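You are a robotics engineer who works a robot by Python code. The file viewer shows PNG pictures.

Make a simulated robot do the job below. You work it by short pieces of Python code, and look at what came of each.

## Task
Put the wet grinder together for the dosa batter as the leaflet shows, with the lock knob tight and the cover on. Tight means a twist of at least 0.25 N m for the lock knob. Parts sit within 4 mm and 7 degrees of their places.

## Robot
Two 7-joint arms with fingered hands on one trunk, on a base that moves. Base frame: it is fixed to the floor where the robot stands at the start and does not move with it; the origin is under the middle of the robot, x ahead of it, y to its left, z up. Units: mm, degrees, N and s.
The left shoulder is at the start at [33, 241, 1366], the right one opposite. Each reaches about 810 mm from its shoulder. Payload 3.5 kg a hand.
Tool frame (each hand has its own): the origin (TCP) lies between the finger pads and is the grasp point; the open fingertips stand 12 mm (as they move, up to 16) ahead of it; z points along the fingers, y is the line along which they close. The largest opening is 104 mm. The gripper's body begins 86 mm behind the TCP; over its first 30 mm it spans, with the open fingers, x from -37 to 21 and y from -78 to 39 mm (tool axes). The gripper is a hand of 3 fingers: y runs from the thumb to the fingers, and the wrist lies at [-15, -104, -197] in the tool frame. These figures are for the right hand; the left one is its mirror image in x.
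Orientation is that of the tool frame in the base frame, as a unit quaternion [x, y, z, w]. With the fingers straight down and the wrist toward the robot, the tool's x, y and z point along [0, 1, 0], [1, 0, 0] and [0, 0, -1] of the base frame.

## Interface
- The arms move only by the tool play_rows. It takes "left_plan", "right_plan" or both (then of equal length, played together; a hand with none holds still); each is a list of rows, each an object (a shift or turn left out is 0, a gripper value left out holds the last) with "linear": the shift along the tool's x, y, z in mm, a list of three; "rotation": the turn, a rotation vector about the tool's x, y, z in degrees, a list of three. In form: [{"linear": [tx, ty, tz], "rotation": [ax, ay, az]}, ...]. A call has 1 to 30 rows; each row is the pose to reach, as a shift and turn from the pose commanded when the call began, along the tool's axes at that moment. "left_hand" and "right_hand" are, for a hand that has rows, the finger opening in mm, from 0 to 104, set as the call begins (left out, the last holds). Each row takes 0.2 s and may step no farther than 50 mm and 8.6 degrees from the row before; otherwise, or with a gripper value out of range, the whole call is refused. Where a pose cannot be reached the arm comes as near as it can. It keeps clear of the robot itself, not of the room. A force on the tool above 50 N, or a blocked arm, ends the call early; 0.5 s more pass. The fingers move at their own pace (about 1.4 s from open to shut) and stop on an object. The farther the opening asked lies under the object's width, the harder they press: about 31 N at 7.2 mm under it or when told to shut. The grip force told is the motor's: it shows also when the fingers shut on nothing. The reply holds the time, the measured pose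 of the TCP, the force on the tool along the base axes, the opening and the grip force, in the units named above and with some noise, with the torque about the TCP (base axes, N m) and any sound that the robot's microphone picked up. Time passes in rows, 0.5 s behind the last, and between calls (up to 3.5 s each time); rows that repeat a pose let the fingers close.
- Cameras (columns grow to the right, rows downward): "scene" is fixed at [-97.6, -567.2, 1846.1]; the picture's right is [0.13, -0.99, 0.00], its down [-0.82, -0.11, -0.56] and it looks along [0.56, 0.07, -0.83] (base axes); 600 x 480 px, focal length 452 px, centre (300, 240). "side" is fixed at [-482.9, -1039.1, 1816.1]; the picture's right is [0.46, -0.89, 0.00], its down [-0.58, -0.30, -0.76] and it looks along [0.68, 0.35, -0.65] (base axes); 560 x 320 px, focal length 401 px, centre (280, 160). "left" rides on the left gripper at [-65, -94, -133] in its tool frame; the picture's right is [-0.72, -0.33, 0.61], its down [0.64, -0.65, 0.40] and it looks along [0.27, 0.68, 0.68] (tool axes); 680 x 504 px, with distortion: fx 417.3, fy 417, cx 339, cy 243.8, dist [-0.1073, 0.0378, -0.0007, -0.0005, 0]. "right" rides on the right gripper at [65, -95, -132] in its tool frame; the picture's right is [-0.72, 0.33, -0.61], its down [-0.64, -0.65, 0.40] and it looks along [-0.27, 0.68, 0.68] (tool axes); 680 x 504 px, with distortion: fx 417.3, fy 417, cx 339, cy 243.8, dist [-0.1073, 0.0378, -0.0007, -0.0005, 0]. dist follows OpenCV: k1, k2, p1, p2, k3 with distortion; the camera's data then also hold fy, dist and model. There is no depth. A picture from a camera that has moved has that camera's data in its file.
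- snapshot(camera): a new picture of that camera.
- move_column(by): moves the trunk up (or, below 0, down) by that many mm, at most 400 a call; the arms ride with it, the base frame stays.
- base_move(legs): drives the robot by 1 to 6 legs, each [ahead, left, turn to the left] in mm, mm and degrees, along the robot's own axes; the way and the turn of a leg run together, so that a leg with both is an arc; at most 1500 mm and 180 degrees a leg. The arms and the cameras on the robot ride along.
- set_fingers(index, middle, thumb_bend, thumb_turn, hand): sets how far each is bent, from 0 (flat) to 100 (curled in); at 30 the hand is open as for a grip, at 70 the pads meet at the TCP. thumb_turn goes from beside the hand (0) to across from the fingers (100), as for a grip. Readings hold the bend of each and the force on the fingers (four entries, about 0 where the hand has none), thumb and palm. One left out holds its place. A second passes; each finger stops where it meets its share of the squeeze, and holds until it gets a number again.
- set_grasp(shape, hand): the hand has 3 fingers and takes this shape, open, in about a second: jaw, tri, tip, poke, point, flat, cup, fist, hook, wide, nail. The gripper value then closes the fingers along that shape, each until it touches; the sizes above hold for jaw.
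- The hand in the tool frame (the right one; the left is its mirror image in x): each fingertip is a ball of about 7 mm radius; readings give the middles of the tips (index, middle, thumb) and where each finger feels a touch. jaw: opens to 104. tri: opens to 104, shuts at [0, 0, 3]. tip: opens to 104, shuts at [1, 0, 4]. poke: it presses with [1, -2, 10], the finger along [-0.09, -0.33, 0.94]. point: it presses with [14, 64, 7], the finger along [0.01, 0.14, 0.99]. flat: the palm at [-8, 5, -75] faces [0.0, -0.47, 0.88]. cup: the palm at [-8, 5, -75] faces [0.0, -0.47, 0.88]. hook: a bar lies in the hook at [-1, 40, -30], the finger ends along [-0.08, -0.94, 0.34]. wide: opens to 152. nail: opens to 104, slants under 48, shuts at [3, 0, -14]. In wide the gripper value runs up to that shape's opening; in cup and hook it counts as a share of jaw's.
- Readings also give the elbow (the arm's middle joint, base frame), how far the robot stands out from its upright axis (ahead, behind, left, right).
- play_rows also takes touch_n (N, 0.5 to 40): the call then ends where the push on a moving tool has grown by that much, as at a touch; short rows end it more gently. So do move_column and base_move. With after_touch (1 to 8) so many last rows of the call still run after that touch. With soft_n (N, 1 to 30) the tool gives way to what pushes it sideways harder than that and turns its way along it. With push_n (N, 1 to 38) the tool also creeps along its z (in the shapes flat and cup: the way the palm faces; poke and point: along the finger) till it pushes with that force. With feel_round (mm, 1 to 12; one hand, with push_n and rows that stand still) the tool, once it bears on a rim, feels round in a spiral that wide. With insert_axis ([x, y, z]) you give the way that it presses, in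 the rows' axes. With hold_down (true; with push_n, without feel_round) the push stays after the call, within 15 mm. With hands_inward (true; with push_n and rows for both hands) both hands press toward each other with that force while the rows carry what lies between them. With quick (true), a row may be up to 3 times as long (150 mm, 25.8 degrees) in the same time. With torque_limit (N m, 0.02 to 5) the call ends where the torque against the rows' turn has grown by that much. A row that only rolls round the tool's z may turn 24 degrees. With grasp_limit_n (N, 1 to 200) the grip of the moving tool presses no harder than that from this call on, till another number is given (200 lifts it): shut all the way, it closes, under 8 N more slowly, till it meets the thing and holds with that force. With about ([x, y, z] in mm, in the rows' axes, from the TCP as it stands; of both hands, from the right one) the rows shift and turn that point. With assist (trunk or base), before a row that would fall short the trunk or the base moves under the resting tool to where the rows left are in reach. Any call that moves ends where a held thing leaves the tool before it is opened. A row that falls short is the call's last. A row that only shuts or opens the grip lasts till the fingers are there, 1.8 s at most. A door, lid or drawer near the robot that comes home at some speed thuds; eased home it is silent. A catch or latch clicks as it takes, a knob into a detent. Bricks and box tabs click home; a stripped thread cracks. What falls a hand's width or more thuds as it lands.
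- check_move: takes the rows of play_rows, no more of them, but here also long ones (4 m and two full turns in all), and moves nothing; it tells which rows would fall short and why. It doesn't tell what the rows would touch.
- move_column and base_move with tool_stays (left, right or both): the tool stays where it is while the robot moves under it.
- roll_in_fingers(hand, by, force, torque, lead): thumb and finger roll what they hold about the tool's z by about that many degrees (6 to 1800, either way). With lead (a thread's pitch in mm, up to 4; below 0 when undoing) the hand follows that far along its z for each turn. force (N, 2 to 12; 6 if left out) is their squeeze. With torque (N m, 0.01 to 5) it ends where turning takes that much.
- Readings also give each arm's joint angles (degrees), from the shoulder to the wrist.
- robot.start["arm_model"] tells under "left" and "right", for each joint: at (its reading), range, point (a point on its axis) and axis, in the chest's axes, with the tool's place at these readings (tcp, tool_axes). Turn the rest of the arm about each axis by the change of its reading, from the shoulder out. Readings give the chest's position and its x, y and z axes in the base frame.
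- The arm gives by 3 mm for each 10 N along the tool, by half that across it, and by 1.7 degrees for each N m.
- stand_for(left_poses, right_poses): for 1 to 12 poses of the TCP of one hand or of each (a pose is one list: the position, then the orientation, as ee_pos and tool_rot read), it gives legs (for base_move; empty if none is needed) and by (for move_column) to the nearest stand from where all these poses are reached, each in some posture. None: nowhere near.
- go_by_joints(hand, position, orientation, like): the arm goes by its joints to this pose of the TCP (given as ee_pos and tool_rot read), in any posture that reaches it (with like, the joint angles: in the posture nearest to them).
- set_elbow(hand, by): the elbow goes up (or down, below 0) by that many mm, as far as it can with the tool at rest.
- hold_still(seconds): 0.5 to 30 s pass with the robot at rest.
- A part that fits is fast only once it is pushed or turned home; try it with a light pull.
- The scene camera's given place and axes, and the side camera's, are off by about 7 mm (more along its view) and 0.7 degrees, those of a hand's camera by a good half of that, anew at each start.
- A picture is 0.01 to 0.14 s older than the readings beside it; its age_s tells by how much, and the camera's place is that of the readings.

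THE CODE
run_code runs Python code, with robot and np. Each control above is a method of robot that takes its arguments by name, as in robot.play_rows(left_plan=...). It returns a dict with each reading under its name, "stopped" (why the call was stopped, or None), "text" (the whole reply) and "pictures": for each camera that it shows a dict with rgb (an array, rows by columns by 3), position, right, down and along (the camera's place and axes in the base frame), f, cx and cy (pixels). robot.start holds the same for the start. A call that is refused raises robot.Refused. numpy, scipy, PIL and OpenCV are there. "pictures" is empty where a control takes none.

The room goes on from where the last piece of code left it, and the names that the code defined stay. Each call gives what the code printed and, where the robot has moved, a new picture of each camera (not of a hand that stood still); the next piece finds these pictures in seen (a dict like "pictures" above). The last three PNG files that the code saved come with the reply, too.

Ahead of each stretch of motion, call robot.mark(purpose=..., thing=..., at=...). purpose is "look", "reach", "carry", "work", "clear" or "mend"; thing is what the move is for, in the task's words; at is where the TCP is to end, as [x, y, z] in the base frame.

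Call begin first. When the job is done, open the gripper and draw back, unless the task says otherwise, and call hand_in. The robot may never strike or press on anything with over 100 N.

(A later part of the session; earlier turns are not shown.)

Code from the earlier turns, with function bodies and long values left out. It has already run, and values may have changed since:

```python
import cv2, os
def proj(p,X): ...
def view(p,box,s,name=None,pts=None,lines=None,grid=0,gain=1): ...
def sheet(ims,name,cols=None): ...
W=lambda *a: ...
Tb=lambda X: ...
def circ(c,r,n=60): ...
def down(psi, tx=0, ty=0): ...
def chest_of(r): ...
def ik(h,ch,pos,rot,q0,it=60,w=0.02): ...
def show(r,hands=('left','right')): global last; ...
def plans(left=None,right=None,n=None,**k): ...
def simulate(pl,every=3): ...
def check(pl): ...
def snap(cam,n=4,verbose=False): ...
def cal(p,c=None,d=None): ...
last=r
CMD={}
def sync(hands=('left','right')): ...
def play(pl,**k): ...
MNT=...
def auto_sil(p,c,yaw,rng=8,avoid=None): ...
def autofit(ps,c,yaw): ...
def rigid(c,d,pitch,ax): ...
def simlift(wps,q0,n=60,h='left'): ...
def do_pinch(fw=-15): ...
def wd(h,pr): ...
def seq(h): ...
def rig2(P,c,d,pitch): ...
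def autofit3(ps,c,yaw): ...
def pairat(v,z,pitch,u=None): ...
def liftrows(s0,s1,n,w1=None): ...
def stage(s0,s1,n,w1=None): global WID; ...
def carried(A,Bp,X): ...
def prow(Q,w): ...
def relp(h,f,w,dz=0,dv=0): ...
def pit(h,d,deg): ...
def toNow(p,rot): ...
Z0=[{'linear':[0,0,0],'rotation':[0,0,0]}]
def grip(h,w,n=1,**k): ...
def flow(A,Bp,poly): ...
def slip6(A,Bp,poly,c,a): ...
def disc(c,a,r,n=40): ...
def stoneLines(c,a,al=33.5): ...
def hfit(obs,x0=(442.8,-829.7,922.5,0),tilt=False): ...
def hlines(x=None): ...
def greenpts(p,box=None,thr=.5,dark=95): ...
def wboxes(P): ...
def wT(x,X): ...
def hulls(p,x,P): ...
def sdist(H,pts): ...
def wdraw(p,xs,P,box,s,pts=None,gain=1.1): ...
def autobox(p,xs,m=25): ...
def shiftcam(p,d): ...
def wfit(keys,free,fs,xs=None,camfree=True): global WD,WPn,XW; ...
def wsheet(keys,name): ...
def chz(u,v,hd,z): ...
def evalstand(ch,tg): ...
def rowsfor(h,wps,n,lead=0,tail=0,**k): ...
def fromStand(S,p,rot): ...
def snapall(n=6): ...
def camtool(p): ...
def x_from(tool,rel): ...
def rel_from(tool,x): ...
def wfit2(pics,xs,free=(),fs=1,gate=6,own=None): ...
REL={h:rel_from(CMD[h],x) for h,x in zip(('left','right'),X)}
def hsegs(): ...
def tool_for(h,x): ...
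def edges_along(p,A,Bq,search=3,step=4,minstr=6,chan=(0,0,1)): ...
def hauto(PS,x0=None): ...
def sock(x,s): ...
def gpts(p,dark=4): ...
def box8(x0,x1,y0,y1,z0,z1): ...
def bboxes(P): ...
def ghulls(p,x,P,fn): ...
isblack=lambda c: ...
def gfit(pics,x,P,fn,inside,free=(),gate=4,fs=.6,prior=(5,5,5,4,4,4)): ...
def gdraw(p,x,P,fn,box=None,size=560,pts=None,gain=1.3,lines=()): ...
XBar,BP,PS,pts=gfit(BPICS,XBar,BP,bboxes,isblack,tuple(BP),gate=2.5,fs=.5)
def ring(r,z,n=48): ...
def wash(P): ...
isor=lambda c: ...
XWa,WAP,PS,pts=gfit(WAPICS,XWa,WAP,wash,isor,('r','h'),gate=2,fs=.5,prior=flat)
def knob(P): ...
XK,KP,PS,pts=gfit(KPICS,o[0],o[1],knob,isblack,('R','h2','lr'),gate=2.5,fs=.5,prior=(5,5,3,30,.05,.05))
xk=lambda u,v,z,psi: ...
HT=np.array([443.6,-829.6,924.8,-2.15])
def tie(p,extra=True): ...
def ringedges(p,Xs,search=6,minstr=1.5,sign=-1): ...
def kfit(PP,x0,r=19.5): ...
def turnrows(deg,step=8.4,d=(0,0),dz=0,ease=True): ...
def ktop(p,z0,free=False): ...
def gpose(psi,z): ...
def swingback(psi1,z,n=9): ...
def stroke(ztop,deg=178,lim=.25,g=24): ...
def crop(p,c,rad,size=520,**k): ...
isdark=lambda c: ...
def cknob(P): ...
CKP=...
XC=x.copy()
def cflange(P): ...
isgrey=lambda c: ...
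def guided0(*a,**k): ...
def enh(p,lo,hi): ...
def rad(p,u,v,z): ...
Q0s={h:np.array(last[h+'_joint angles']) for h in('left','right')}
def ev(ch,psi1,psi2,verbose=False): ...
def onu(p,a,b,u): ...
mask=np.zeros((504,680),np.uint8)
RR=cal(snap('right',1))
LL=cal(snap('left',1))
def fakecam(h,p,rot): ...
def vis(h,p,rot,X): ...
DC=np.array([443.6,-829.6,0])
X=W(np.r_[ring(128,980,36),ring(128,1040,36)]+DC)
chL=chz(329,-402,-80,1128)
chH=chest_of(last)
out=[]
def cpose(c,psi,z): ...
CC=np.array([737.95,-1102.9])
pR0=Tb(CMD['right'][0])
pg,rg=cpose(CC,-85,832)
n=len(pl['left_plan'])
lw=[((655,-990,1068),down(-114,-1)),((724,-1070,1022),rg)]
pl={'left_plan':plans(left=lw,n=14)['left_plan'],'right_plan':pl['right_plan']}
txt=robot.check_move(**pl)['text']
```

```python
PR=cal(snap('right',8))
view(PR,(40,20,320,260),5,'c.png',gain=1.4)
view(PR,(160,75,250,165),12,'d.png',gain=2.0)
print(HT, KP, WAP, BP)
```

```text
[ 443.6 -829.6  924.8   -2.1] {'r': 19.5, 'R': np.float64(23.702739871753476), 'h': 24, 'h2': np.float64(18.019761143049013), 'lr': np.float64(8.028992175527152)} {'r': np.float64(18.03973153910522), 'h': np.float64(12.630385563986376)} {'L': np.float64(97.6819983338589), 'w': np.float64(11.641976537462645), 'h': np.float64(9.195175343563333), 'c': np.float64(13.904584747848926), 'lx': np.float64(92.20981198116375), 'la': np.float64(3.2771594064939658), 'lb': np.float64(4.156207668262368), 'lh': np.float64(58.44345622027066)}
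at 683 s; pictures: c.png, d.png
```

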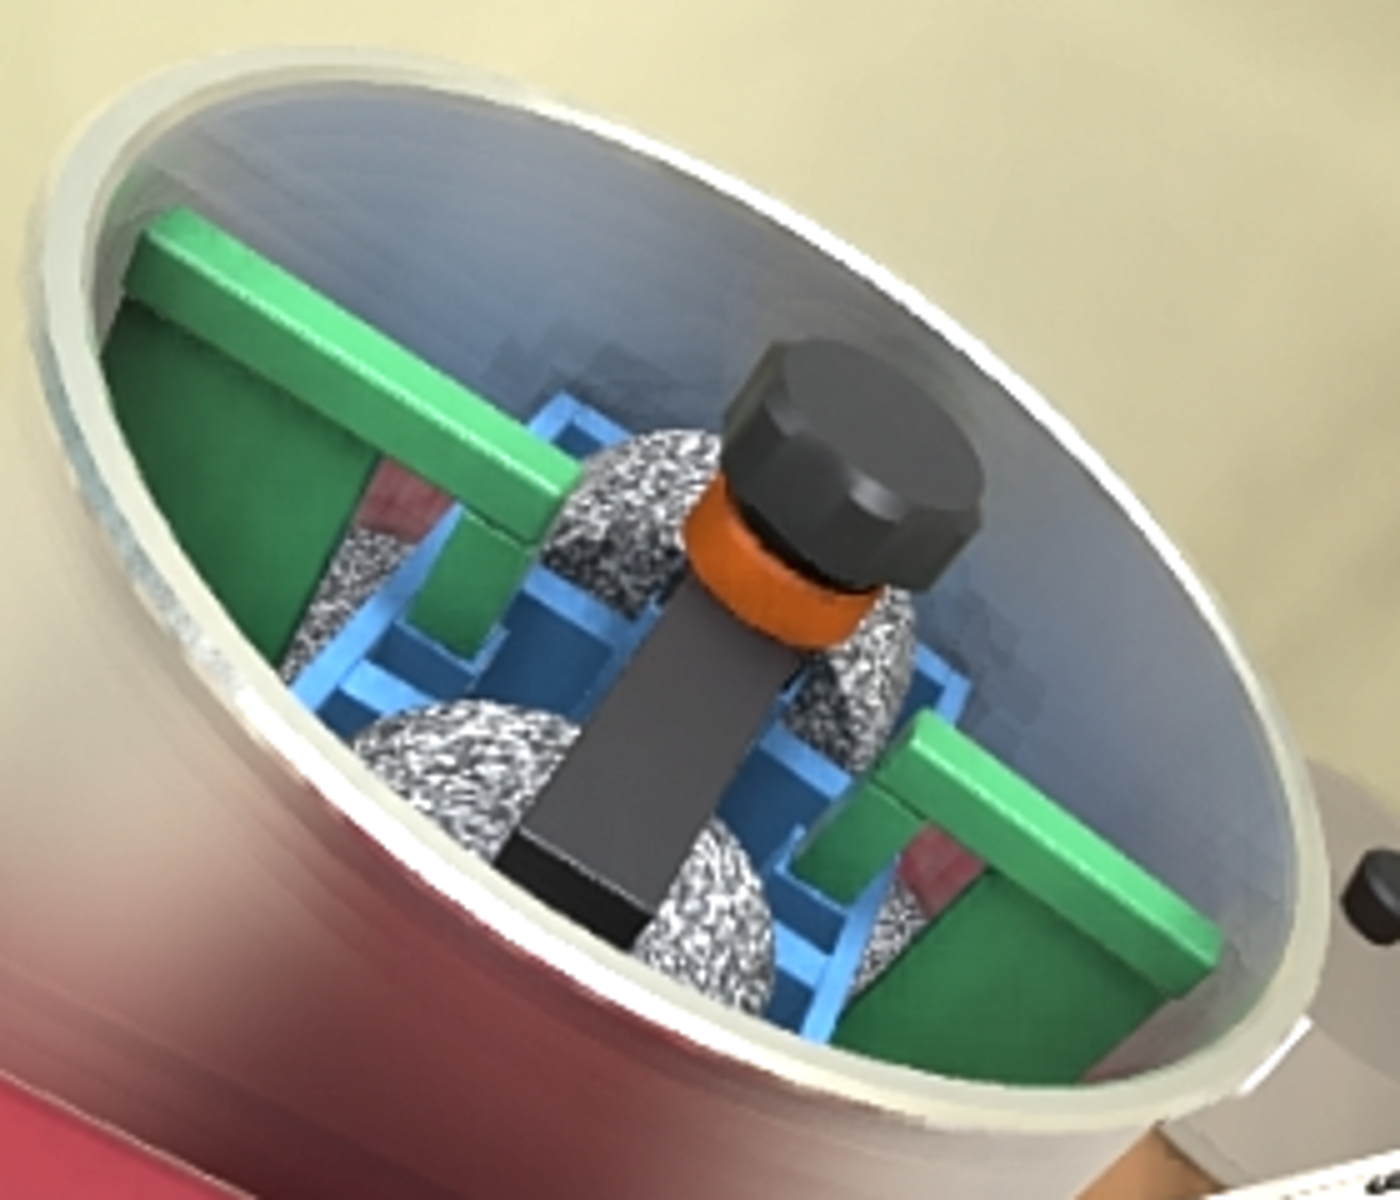

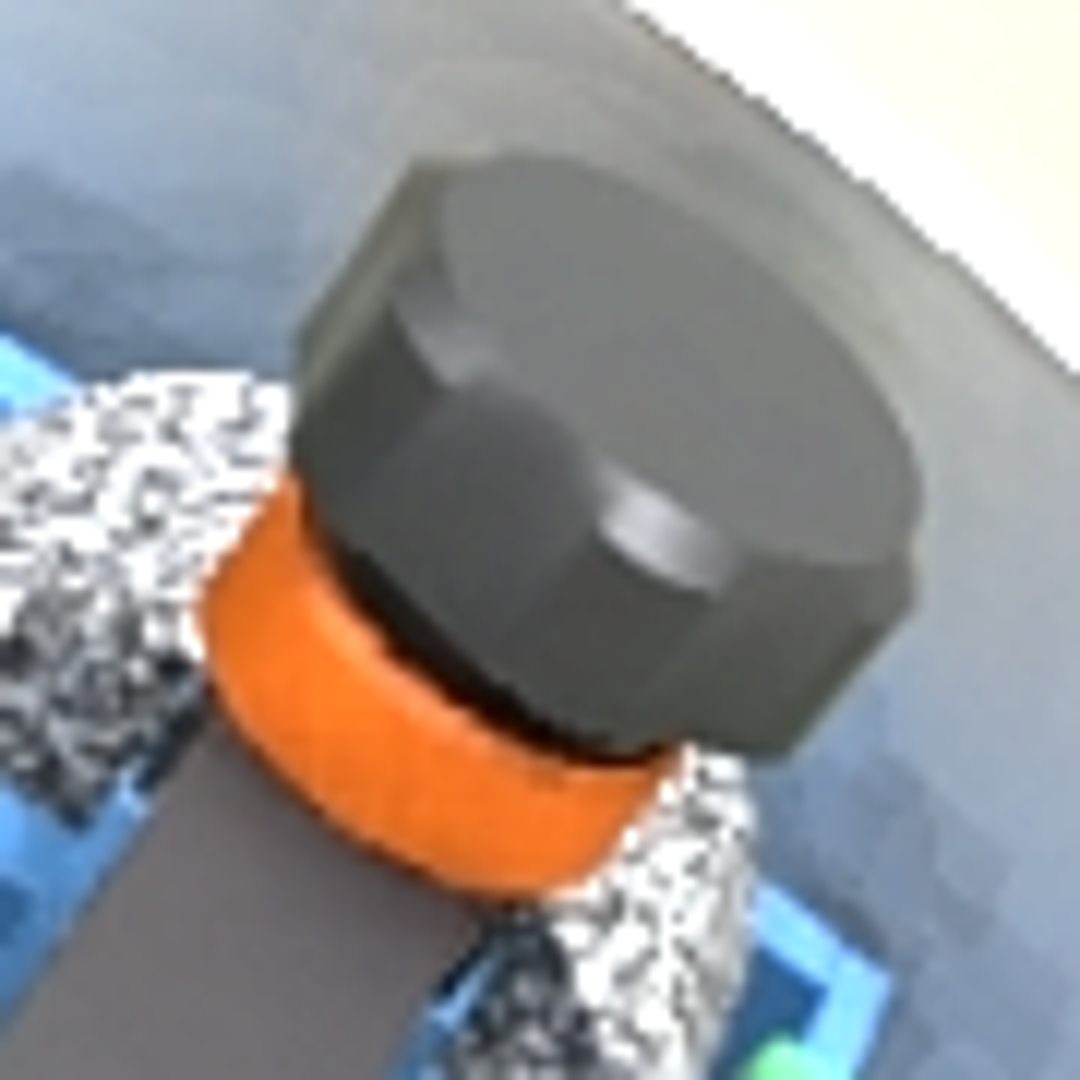

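```python
robot.mark(purpose='reach',thing='cover',at=W(pg).tolist())
r=robot.move_column(by=-115,tool_stays='right'); show(r); sync(['left','right'])
PC=snapall(4)
x,_,pc2,pts=gfit({k:PC[k] for k in('left','right')},XC,CKP,cknob,isdark,gate=5,prior=(3,3,1,.01,.01,.01))
sheet([gdraw(PC[k],XC,CKP,cknob,pts=pts[k],size=400,gain=1.6) for k in pc2],'c.png')
```

```text
t 685.5 stopped: None | base [ 328.8 -402.3] -80.1 chest [ 345.5 -473.1 1119.3] pitch 12.0
  left [  722.6 -1070.1   909. ] psi -84.9 lean [-0.1 -2.2] F [-0.8 -0.   0.4] M [0.006, -0.013, 0.01] w 66.6 g 0.0
     q [ 75.  21. -27.  61.  33. -76.   8.] elbow [ 727. -693. 1006.] ff [0.0, 0.0, 0.0, 0.0, 0.0, 0.1]
  right [ 190.7 -889.3 1085.8] psi -15.0 lean [14.1 -4.2] F [0.5 0.4 0.1] M [-0.028, 0.011, 0.02] w 70.9 g 0.0
     q [102.  73. -63. 114. 120. -66. -21.] elbow [-145. -694. 1129.] ff [0.1, 0.0, 0.0, 0.0, 0.1, 0.0]
  >> stops so far: 2, the hardest at 54 N
cmd left [  724.  -1070.1   907.5] -84.95 [0.12, -2.23]
cmd right [ 190.1 -889.5 1085.1] -14.99 [14.33, -3.84]
[737.33, -1101.94, 840.33, 0.0, -0.0, -0.0] {} 0.5 {'left': 65, 'right': 20}
at 686 s; pictures: scene, left, side, c.png
```

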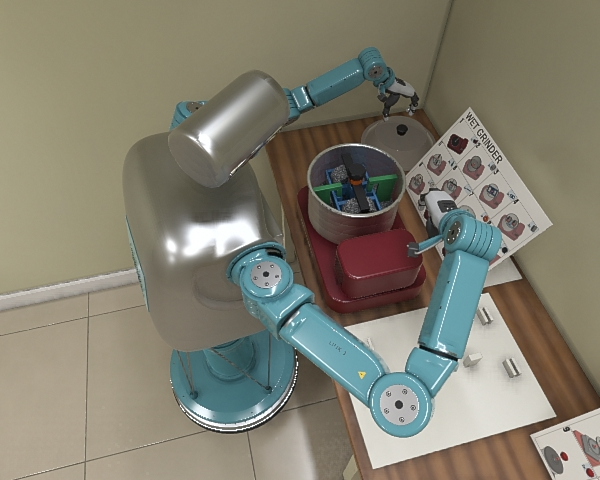

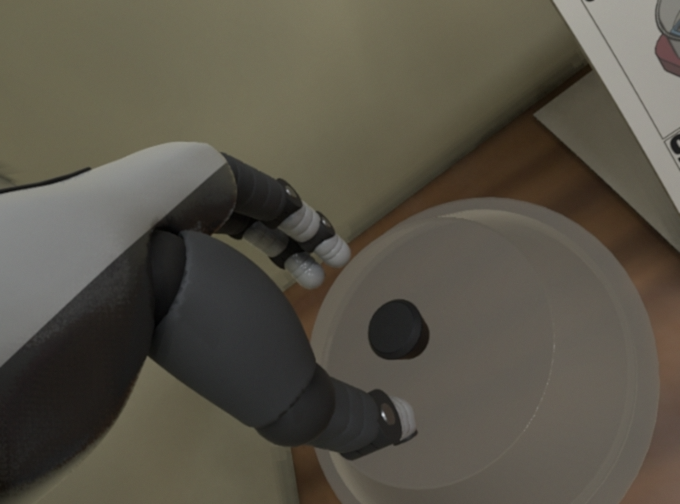

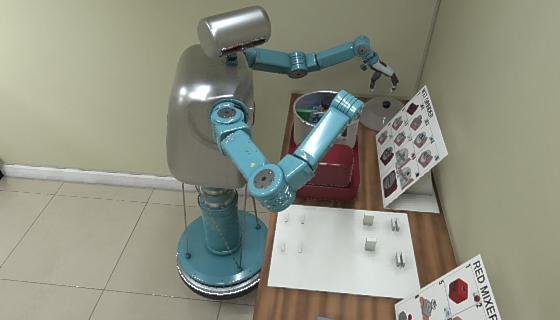

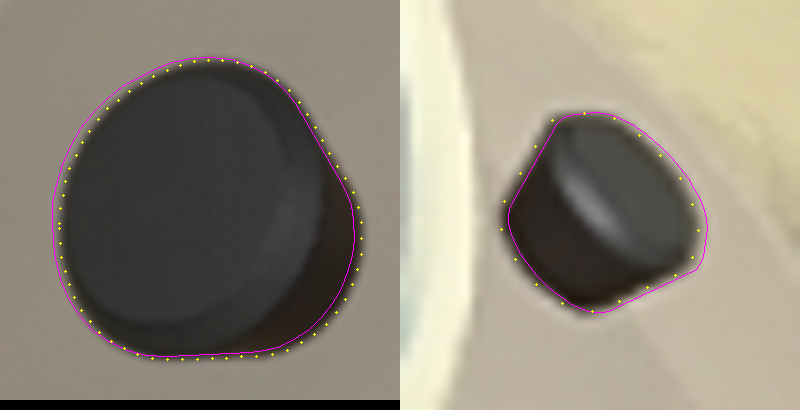

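```python
CC=np.array([737.5,-1102.3]); pg,rg=cpose(CC,-85,832.5)
pl=plans(left=[(pg+[-1,2,40],rg),(pg+[0,0,16],rg),(pg,rg)],v=18)
simulate(pl,2); txt=robot.check_move(**pl)['text']; print(txt)
if txt.startswith('every row'):
    r=play(pl)
    print(r['left_fingertips'])
    PC=snapall(4)
    x,_,pc2,pts=gfit({k:PC[k] for k in('left','right')},XC,CKP,cknob,isdark,gate=5,prior=(3,3,1,.01,.01,.01))
    sheet([crop(PC[k],(738,-1103,830),50,gain=1.5,size=600) for k in ('left','right')],'c.png')
```

```text
left 7 rows
   1 [  729. -1087.   897.] 0 43 [ 77.  20. -30.  53.  34. -71.   5.] elb [ 719. -704. 1018.]
   3 [  735. -1103.   868.] 0 38 [ 80.  17. -31.  40.  35. -63.   1.] elb [ 705. -715. 1028.]
   5 [  736. -1104.   837.] 0 34 [ 79.  15. -32.  36.  36. -57.  -0.] elb [ 699. -716. 1022.]
   6 [  736. -1104.   832.] 0 33 [ 79.  15. -33.  35.  36. -57.  -0.] elb [ 698. -716. 1021.]
every row is in reach
left fingertips at the last pose, as now bent (base frame): [[1103.0, -795.0, 830.0], [1119.0, -788.0, 830.0], [1072.0, -719.0, 828.0]]
t 687.2 stopped: None | base [ 328.8 -402.3] -80.1 chest [ 345.6 -473.5 1119.2] pitch 12.0
  left [  734.6 -1104.4   831.5] psi -84.9 lean [ 0.4 -2.1] F [-1.   0.5 -0.4] M [0.017, 0.015, 0.02] w 66.6 g 0.1
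     q [ 79.  14. -28.  34.  32. -57.  -2.] elbow [ 691. -715. 1021.] ff [0.1, 0.1, 0.1, 0.0, 0.1, 0.0]
  >> left joints allow a turn about the tool's z of: [10.0, -40.0]
  >> stops so far: 2, the hardest at 54 N
[[-6.0, 39.7, 3.9], [10.8, 41.5, 3.9], [-0.3, -42.6, 2.9]]
[736.41, -1102.1, 839.45, 0.0, -0.0, -0.0] {} 2.5 {'left': 93, 'right': 20}
at 687 s; pictures: scene, left, side, c.png
```

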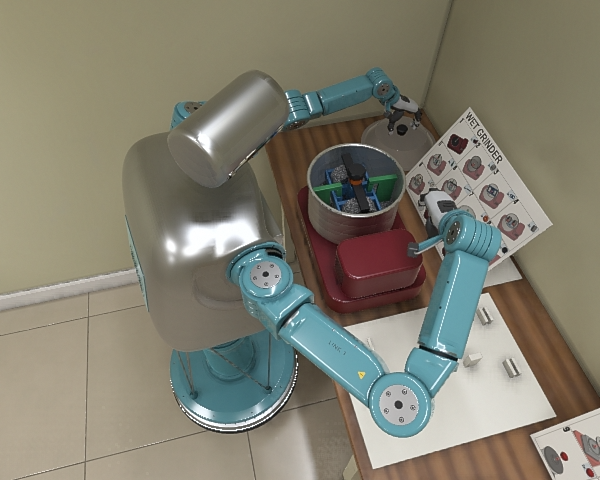

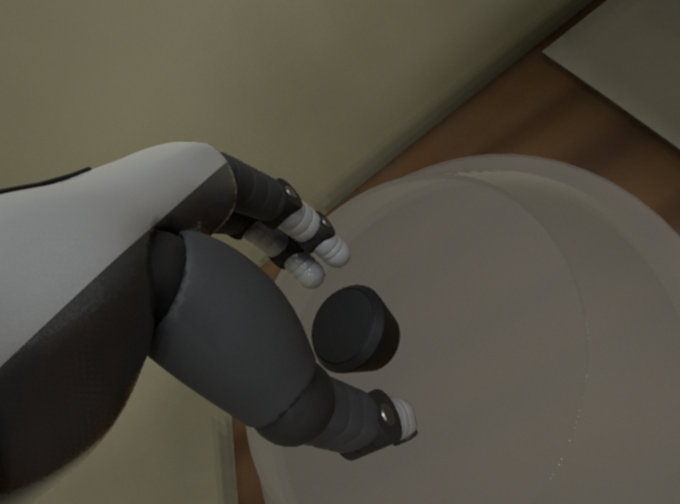

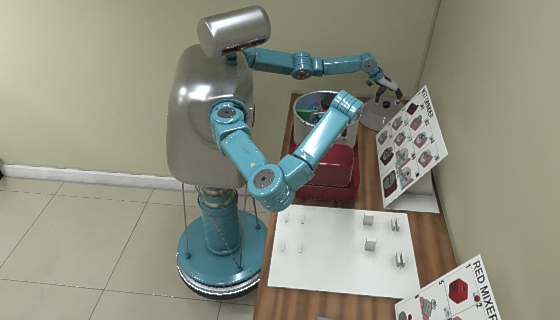

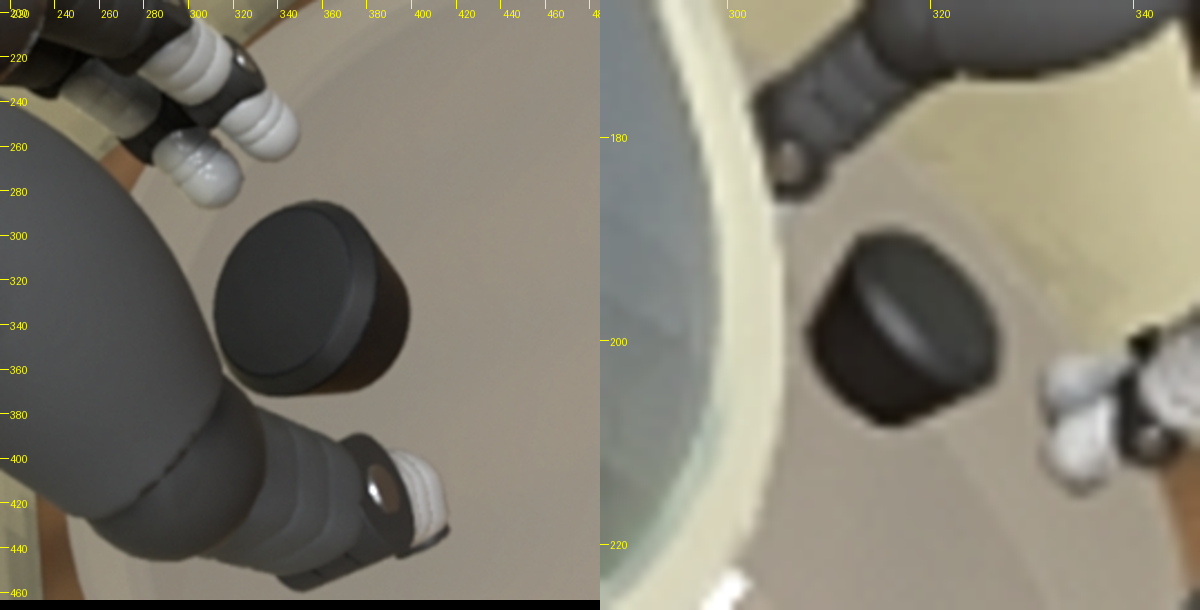

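```python
PC0=PC
r=grip('left',0,3,grasp_limit_n=24)
PC=snapall(4)
x,_,pc2,pts=gfit({k:PC[k] for k in('left',)},np.array([736.4,-1102.1,839.5,0,0,0]),CKP,cknob,isdark,gate=5,prior=(3,3,1,.01,.01,.01))
view(PC['left'],(200,130,680,504),2.5,'c.png',gain=1.5,lines=[circ((736.6,-1102.3,771.5),127.8)])
```

```text
t 690.0 stopped: None | base [ 328.8 -402.3] -80.1 chest [ 345.7 -473.6 1119.2] pitch 12.0
  left [  736.8 -1105.5   831.7] psi -84.9 lean [ 0.4 -2.1] F [-0.7  0.3  0.2] M [0.019, -0.007, 0.01] w 24.6 g 24.2
     q [ 78.  14. -28.  34.  32. -57.  -2.] elbow [ 691. -715. 1021.] ff [15.1, 6.4, 0.0, 0.1, 23.0, 0.0]
  >> left joints allow a turn about the tool's z of: [10.0, -40.0]
  >> stops so far: 2, the hardest at 54 N
  tips [[-6.6, 17.2, 3.9], [11.0, 18.8, 3.3], [-0.2, -23.3, 3.4]] [61.0, 61.0, 57.0, 100.0] ['left_touch: [[-5.7, 15.4, 2.5], [8.9, 14.4, 2.5], [0.1, -17.7, 1.6]]']
[737.83, -1103.1, 839.96, -0.0, -0.0, 0.0] {} 1.0 {'left': 60}
at 690 s; pictures: scene, left, side, c.png
```

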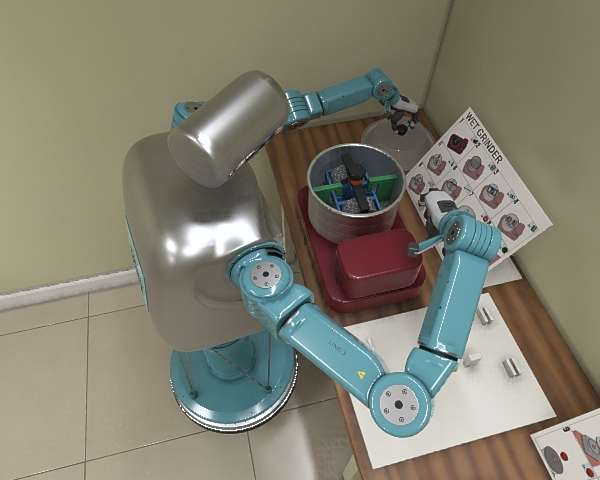

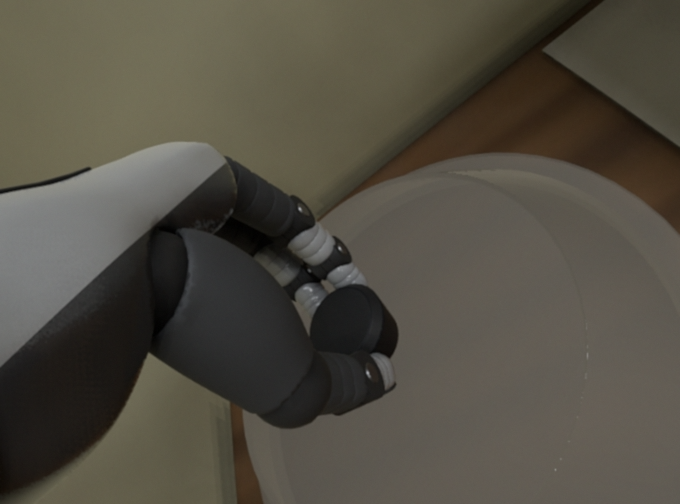

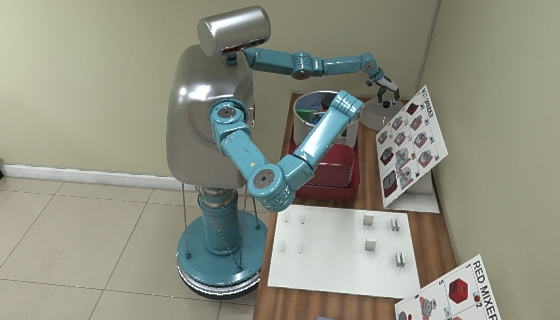

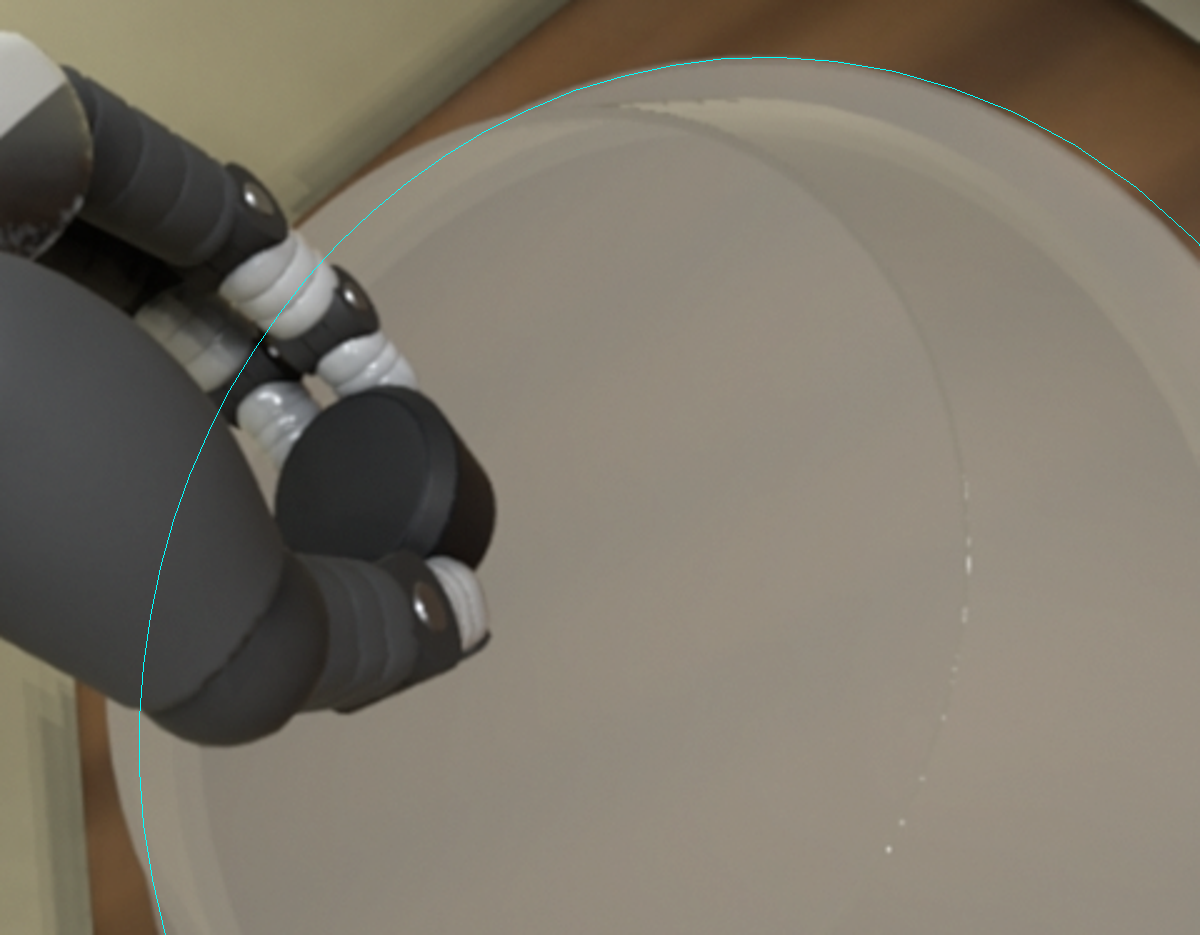

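```python
PCG=PC['left']
xg=np.array([737.5,-1102.8,840.3,0,0,0.]); REL['left']=rel_from(CMD['left'],xg); print(REL['left'][0])
robot.mark(purpose='carry',thing='cover',at=W(442,-832,1041).tolist())
p0=Tb(CMD['left'][0])
pl=plans(left=[(p0+[0,0,25],None),(p0+[0,12,80],None)],v=18)
txt=robot.check_move(**pl)['text']; print(txt)
if txt.startswith('every row'):
    r=play(pl); print(r['left_fingertips'])
    PC=snapall(4)
    xe=x_from(CMD['left'],REL['left']); print(xe)
    def clines(x): return [wT(x,np.r_[ring(127.8,-68.8,60),ring(127.8,-68.8,60)[:1]]),wT(x,np.r_[ring(85.7,-22.3,60),ring(85.7,-22.3,60)[:1]])]
    view(PC['left'],(200,130,680,504),2.5,'c.png',gain=1.5,lines=clines(xe))
    view(PC['right'],(260,100,420,260),5,'d.png',gain=1.2,lines=clines(xe))
```

```text
[ 1.8 -1.2 -7.8]
every row is in reach
left fingertips at the last pose, as now bent (base frame): [[1088.0, -764.0, 909.0], [1105.0, -757.0, 909.0], [1076.0, -724.0, 909.0]]
t 691.9 stopped: None | base [ 328.8 -402.3] -80.1 chest [ 345.7 -473.6 1119.2] pitch 12.0
  left [  734.9 -1091.9   913.2] psi -84.8 lean [ 0.4 -2.1] F [-0.4  0.5 -2.4] M [0.005, 0.041, 0.02] w 24.6 g 23.5
     q [ 80.  18. -27.  49.  32. -72.   2.] elbow [ 712. -707. 1030.] ff [15.1, 6.8, 0.0, 0.0, 22.8, 0.1]
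  >> left joints allow a turn about the tool's z of: [20.0, -60.0]
  >> stops so far: 2, the hardest at 54 N
[[-6.6, 17.2, 3.9], [11.0, 18.8, 3.3], [-0.2, -23.3, 3.4]]
[  737.5 -1090.8   920.3     0.      0.      0. ]
at 692 s; pictures: scene, left, side, c.png, d.png
```

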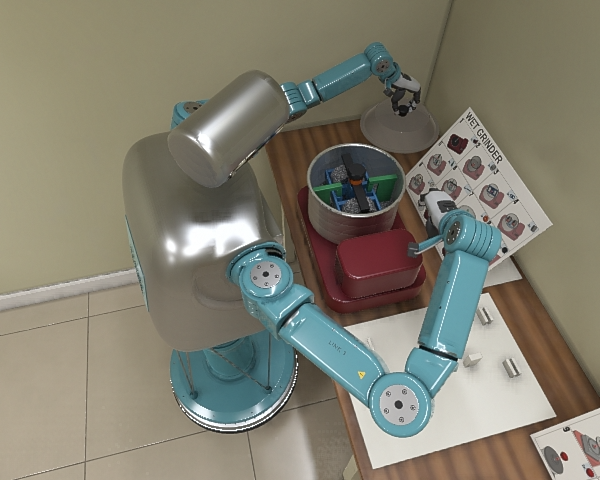

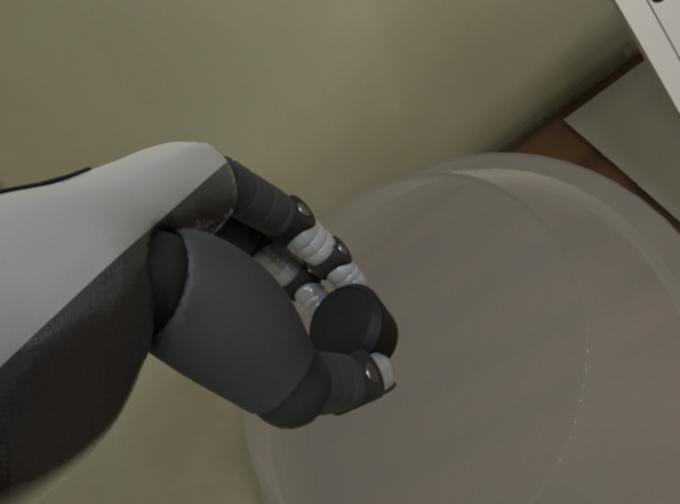

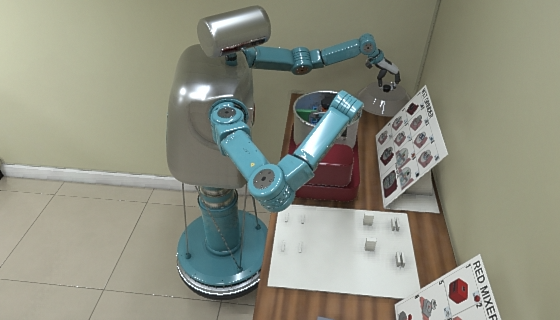

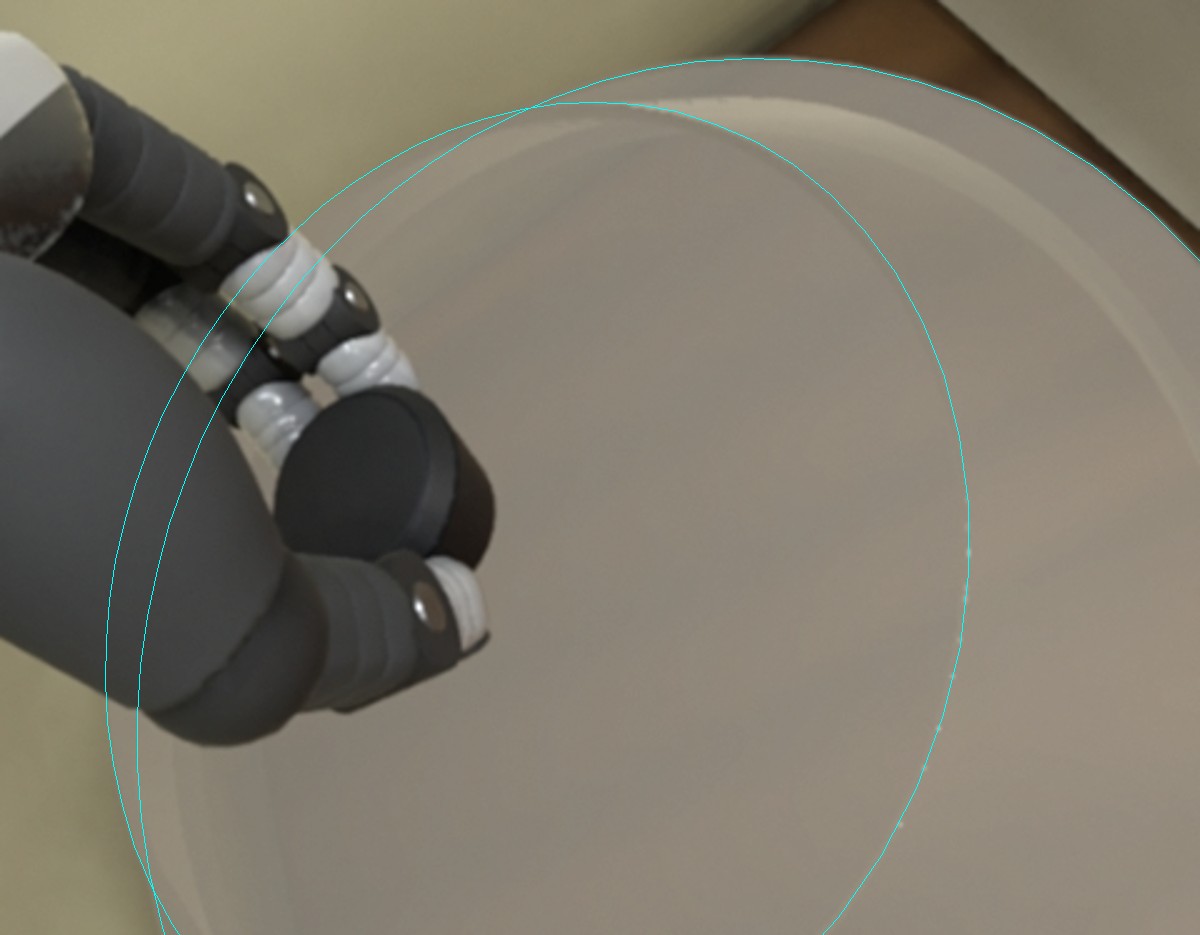

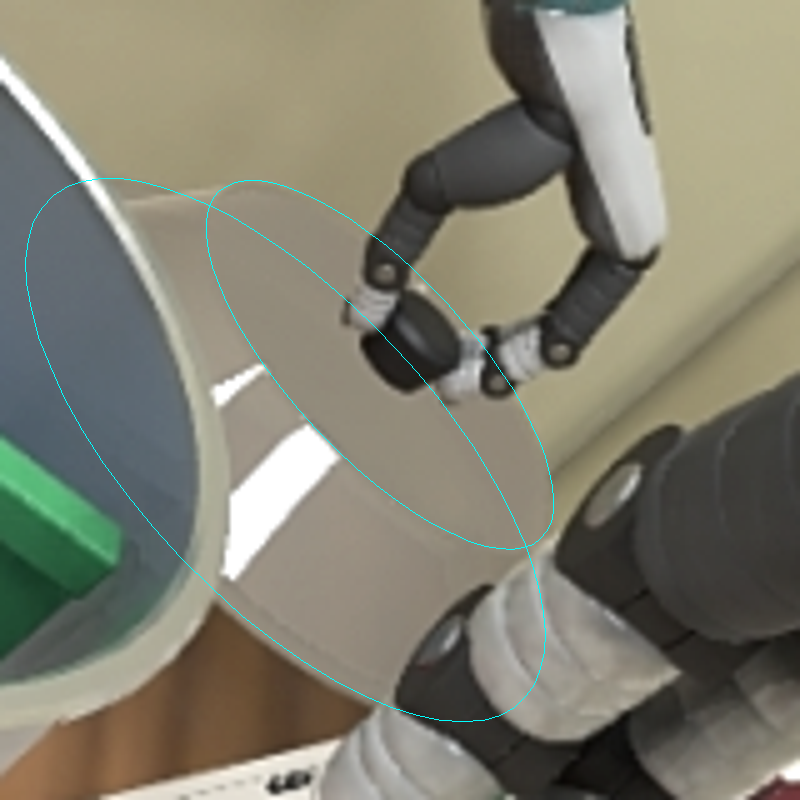

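```python
def ctool(c,z,dpsi): return tool_for('left',[c[0],c[1],z,dpsi,0,0])
for dps in(0,-15,-30):
    wps=[ctool((730,-1060),1010,0),ctool((680,-1000),1092,dps*.25),ctool((570,-915),1120,dps*.6),ctool((443.6,-829.6),1112,dps)]
    pl=plans(left=wps,v=30)
    print(dps); simulate(pl,3); check(pl)
```

```text
0
left 19 rows
   2 [  733. -1075.   971.] 0 34 [ 83.  21. -29.  58.  36. -81.   6.] elb [ 730. -709. 1047.]
   5 [  711. -1036.  1047.] 0 22 [ 89.  26. -34.  71.  42. -93.  15.] elb [ 752. -701. 1075.]
   8 [ 661. -985. 1093.] 0 16 [ 96.  32. -45.  86.  54. -99.  31.] elb [ 775. -688. 1107.]
   11 [ 589. -931. 1111.] 0 15 [ 108.   36.  -61.  101.   67. -100.   52.] elb [ 784. -676. 1157.]
   14 [ 516. -880. 1112.] 0 19 [122.  33. -75. 111.  78. -96.  71.] elb [ 768. -672. 1214.]
   17 [ 448. -835. 1105.] 0 22 [132.  25. -83. 117.  84. -93.  87.] elb [ 727. -675. 1262.]
   18 [ 442. -831. 1104.] 0 23 [134.  24. -84. 117.  85. -92.  89.] elb [ 722. -673. 1269.]
every row is in reach
left fingertips at the last pose, as now bent (base frame): [[719.0, -629.0, 1101.0], [735.0, -622.0, 1101.0], [707.0, -590.0, 1100.0]]
-15
left 19 rows
   2 [  733. -1075.   971.] 0 34 [ 83.  21. -29.  58.  36. -81.   6.] elb [ 730. -709. 1047.]
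   5 [  711. -1036.  1047.] 0 23 [ 89.  27. -34.  70.  43. -92.  14.] elb [ 752. -701. 1075.]
   8 [ 660. -985. 1093.] 0 17 [ 95.  33. -44.  86.  57. -98.  27.] elb [ 777. -686. 1105.]
   11 [ 589. -931. 1111.] 0 18 [106.  37. -58. 100.  70. -97.  44.] elb [ 789. -673. 1149.]
   14 [ 516. -880. 1112.] 0 22 [117.  35. -70. 112.  78. -93.  59.] elb [ 780. -670. 1194.]
   17 [ 448. -835. 1105.] 0 26 [126.  29. -77. 118.  83. -89.  72.] elb [ 749. -677. 1234.]
   18 [ 442. -831. 1104.] 0 25 [127.  28. -78. 119.  84. -88.  73.] elb [ 745. -676. 1240.]
every row is in reach
left fingertips at the last pose, as now bent (base frame): [[713.0, -629.0, 1101.0], [731.0, -626.0, 1101.0], [712.0, -587.0, 1100.0]]
-30
left 19 rows
   2 [  733. -1075.   971.] 0 34 [ 83.  21. -29.  58.  36. -81.   6.] elb [ 730. -709. 1047.]
   5 [  711. -1036.  1047.] 0 23 [ 89.  27. -33.  70.  44. -92.  13.] elb [ 753. -701. 1075.]
   8 [ 660. -985. 1093.] 0 18 [ 95.  33. -43.  85.  59. -97.  22.] elb [ 778. -685. 1104.]
   11 [ 588. -931. 1111.] 0 21 [104.  38. -55.  99.  73. -94.  35.] elb [ 792. -671. 1141.]
   14 [ 516. -879. 1112.] 0 26 [113.  37. -65. 110.  81. -89.  46.] elb [ 788. -669. 1176.]
   17 [ 448. -834. 1105.] 0 27 [120.  32. -71. 117.  85. -84.  55.] elb [ 764. -678. 1206.]
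   18 [ 441. -830. 1104.] 0 26 [121.  31. -73. 118.  86. -83.  55.] elb [ 762. -678. 1211.]
every row is in reach
left fingertips at the last pose, as now bent (base frame): [[708.0, -627.0, 1101.0], [726.0, -629.0, 1101.0], [717.0, -587.0, 1100.0]]
at 692 s; pictures: scene, side
```

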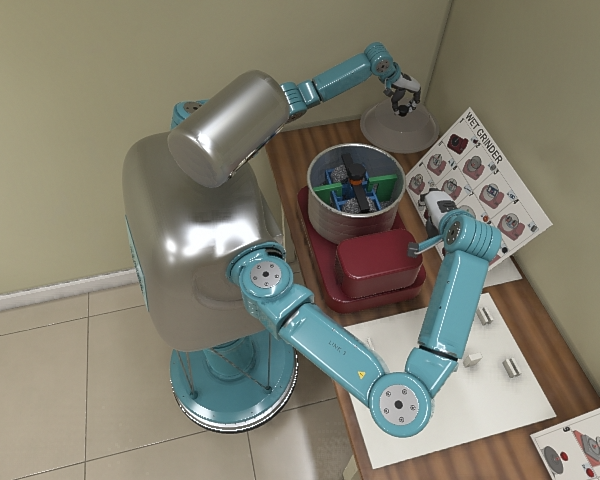

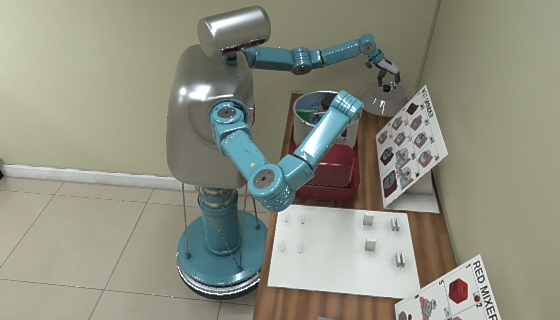

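```python
dps=-25
wps=[ctool((730,-1060),1010,0),ctool((680,-1000),1092,dps*.25),ctool((570,-915),1120,dps*.6),ctool((465,-843),1114,dps*.95),ctool((443.6,-829.6),1088,dps)]
pl=plans(left=wps,v=30)
for row in pl['left_plan']:
    p_=CMD['left'][0]+CMD['left'][1].apply(row['linear']); t_=Tb(p_); print(t_.round(), 'dist',round(np.linalg.norm(t_[:2]-DC[:2])),'lip',round(t_[2]-66.7))
txt=robot.check_move(**pl)['text']; print(txt)
```

```text
[  736. -1091.   920.] dist 392 lip 854
[  735. -1084.   943.] dist 387 lip 877
[  732. -1075.   972.] dist 379 lip 905
[  729. -1063.   999.] dist 369 lip 932
[  722. -1050.  1024.] dist 355 lip 958
[  710. -1034.  1050.] dist 336 lip 983
[  693. -1017.  1072.] dist 312 lip 1005
[  676. -1000.  1085.] dist 288 lip 1019
[ 657. -982. 1094.] dist 262 lip 1028
[ 633. -964. 1102.] dist 232 lip 1036
[ 608. -945. 1108.] dist 201 lip 1041
[ 582. -927. 1112.] dist 169 lip 1045
[ 558. -909. 1112.] dist 139 lip 1045
[ 532. -890. 1112.] dist 107 lip 1045
[ 505. -872. 1110.] dist 75 lip 1044
[ 480. -855. 1108.] dist 45 lip 1042
[ 459. -841. 1105.] dist 19 lip 1038
[ 446. -833. 1087.] dist 4 lip 1020
[ 441. -830. 1080.] dist 2 lip 1014
every row is in reach
left fingertips at the last pose, as now bent (base frame): [[709.0, -628.0, 1077.0], [727.0, -628.0, 1077.0], [715.0, -587.0, 1076.0]]
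at 692 s; pictures: scene, side
```

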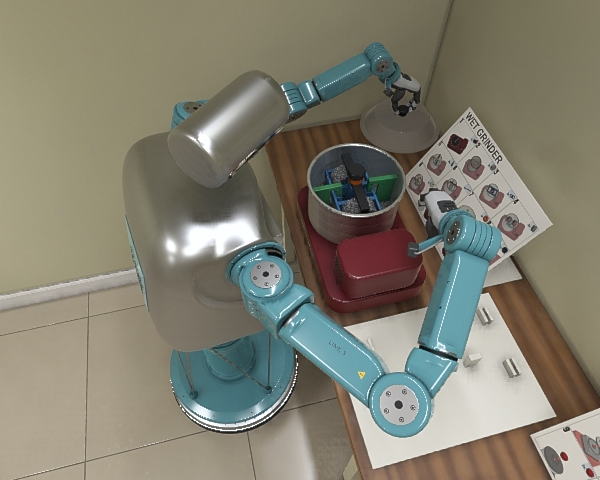

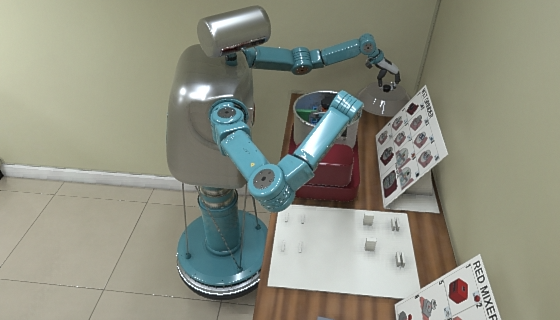

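```python
REF0={k:cal(snap(k,10)) for k in('right','scene','side')}
r=play(pl); print(r['left_fingertips'])
PC=snapall(6)
xe=x_from(CMD['left'],REL['left']); print(xe)
view(PC['left'],(200,130,680,504),2.5,'c.png',gain=1.3,lines=clines(xe))
view(PC['right'],(20,0,360,280),4,'d.png',gain=1.1,lines=clines(xe))
```

```text
t 696.1 stopped: None | base [ 328.8 -402.3] -80.1 chest [ 343.3 -473.8 1118.7] pitch 12.1
  left [ 441.9 -830.8 1081.3] psi -110.0 lean [-0.6 -2. ] F [ 0.6 -0.4 -1.8] M [0.013, 0.006, 0.0] w 24.3 g 24.5
     q [ 105.   25.  -58.  121.   74. -100.   59.] elbow [ 739. -711. 1139.] ff [17.7, 10.4, 0.0, 0.0, 23.1, 0.0]
  >> left joints allow a turn about the tool's z of: [190.0, -160.0]
  >> stops so far: 2, the hardest at 54 N
[[-3.3, 19.6, 4.1], [12.2, 18.0, 2.6], [-0.2, -23.3, 3.4]]
[ 443.6 -829.6 1088.   -25.    -0.     0. ]
at 696 s; pictures: scene, left, side, c.png, d.png
```

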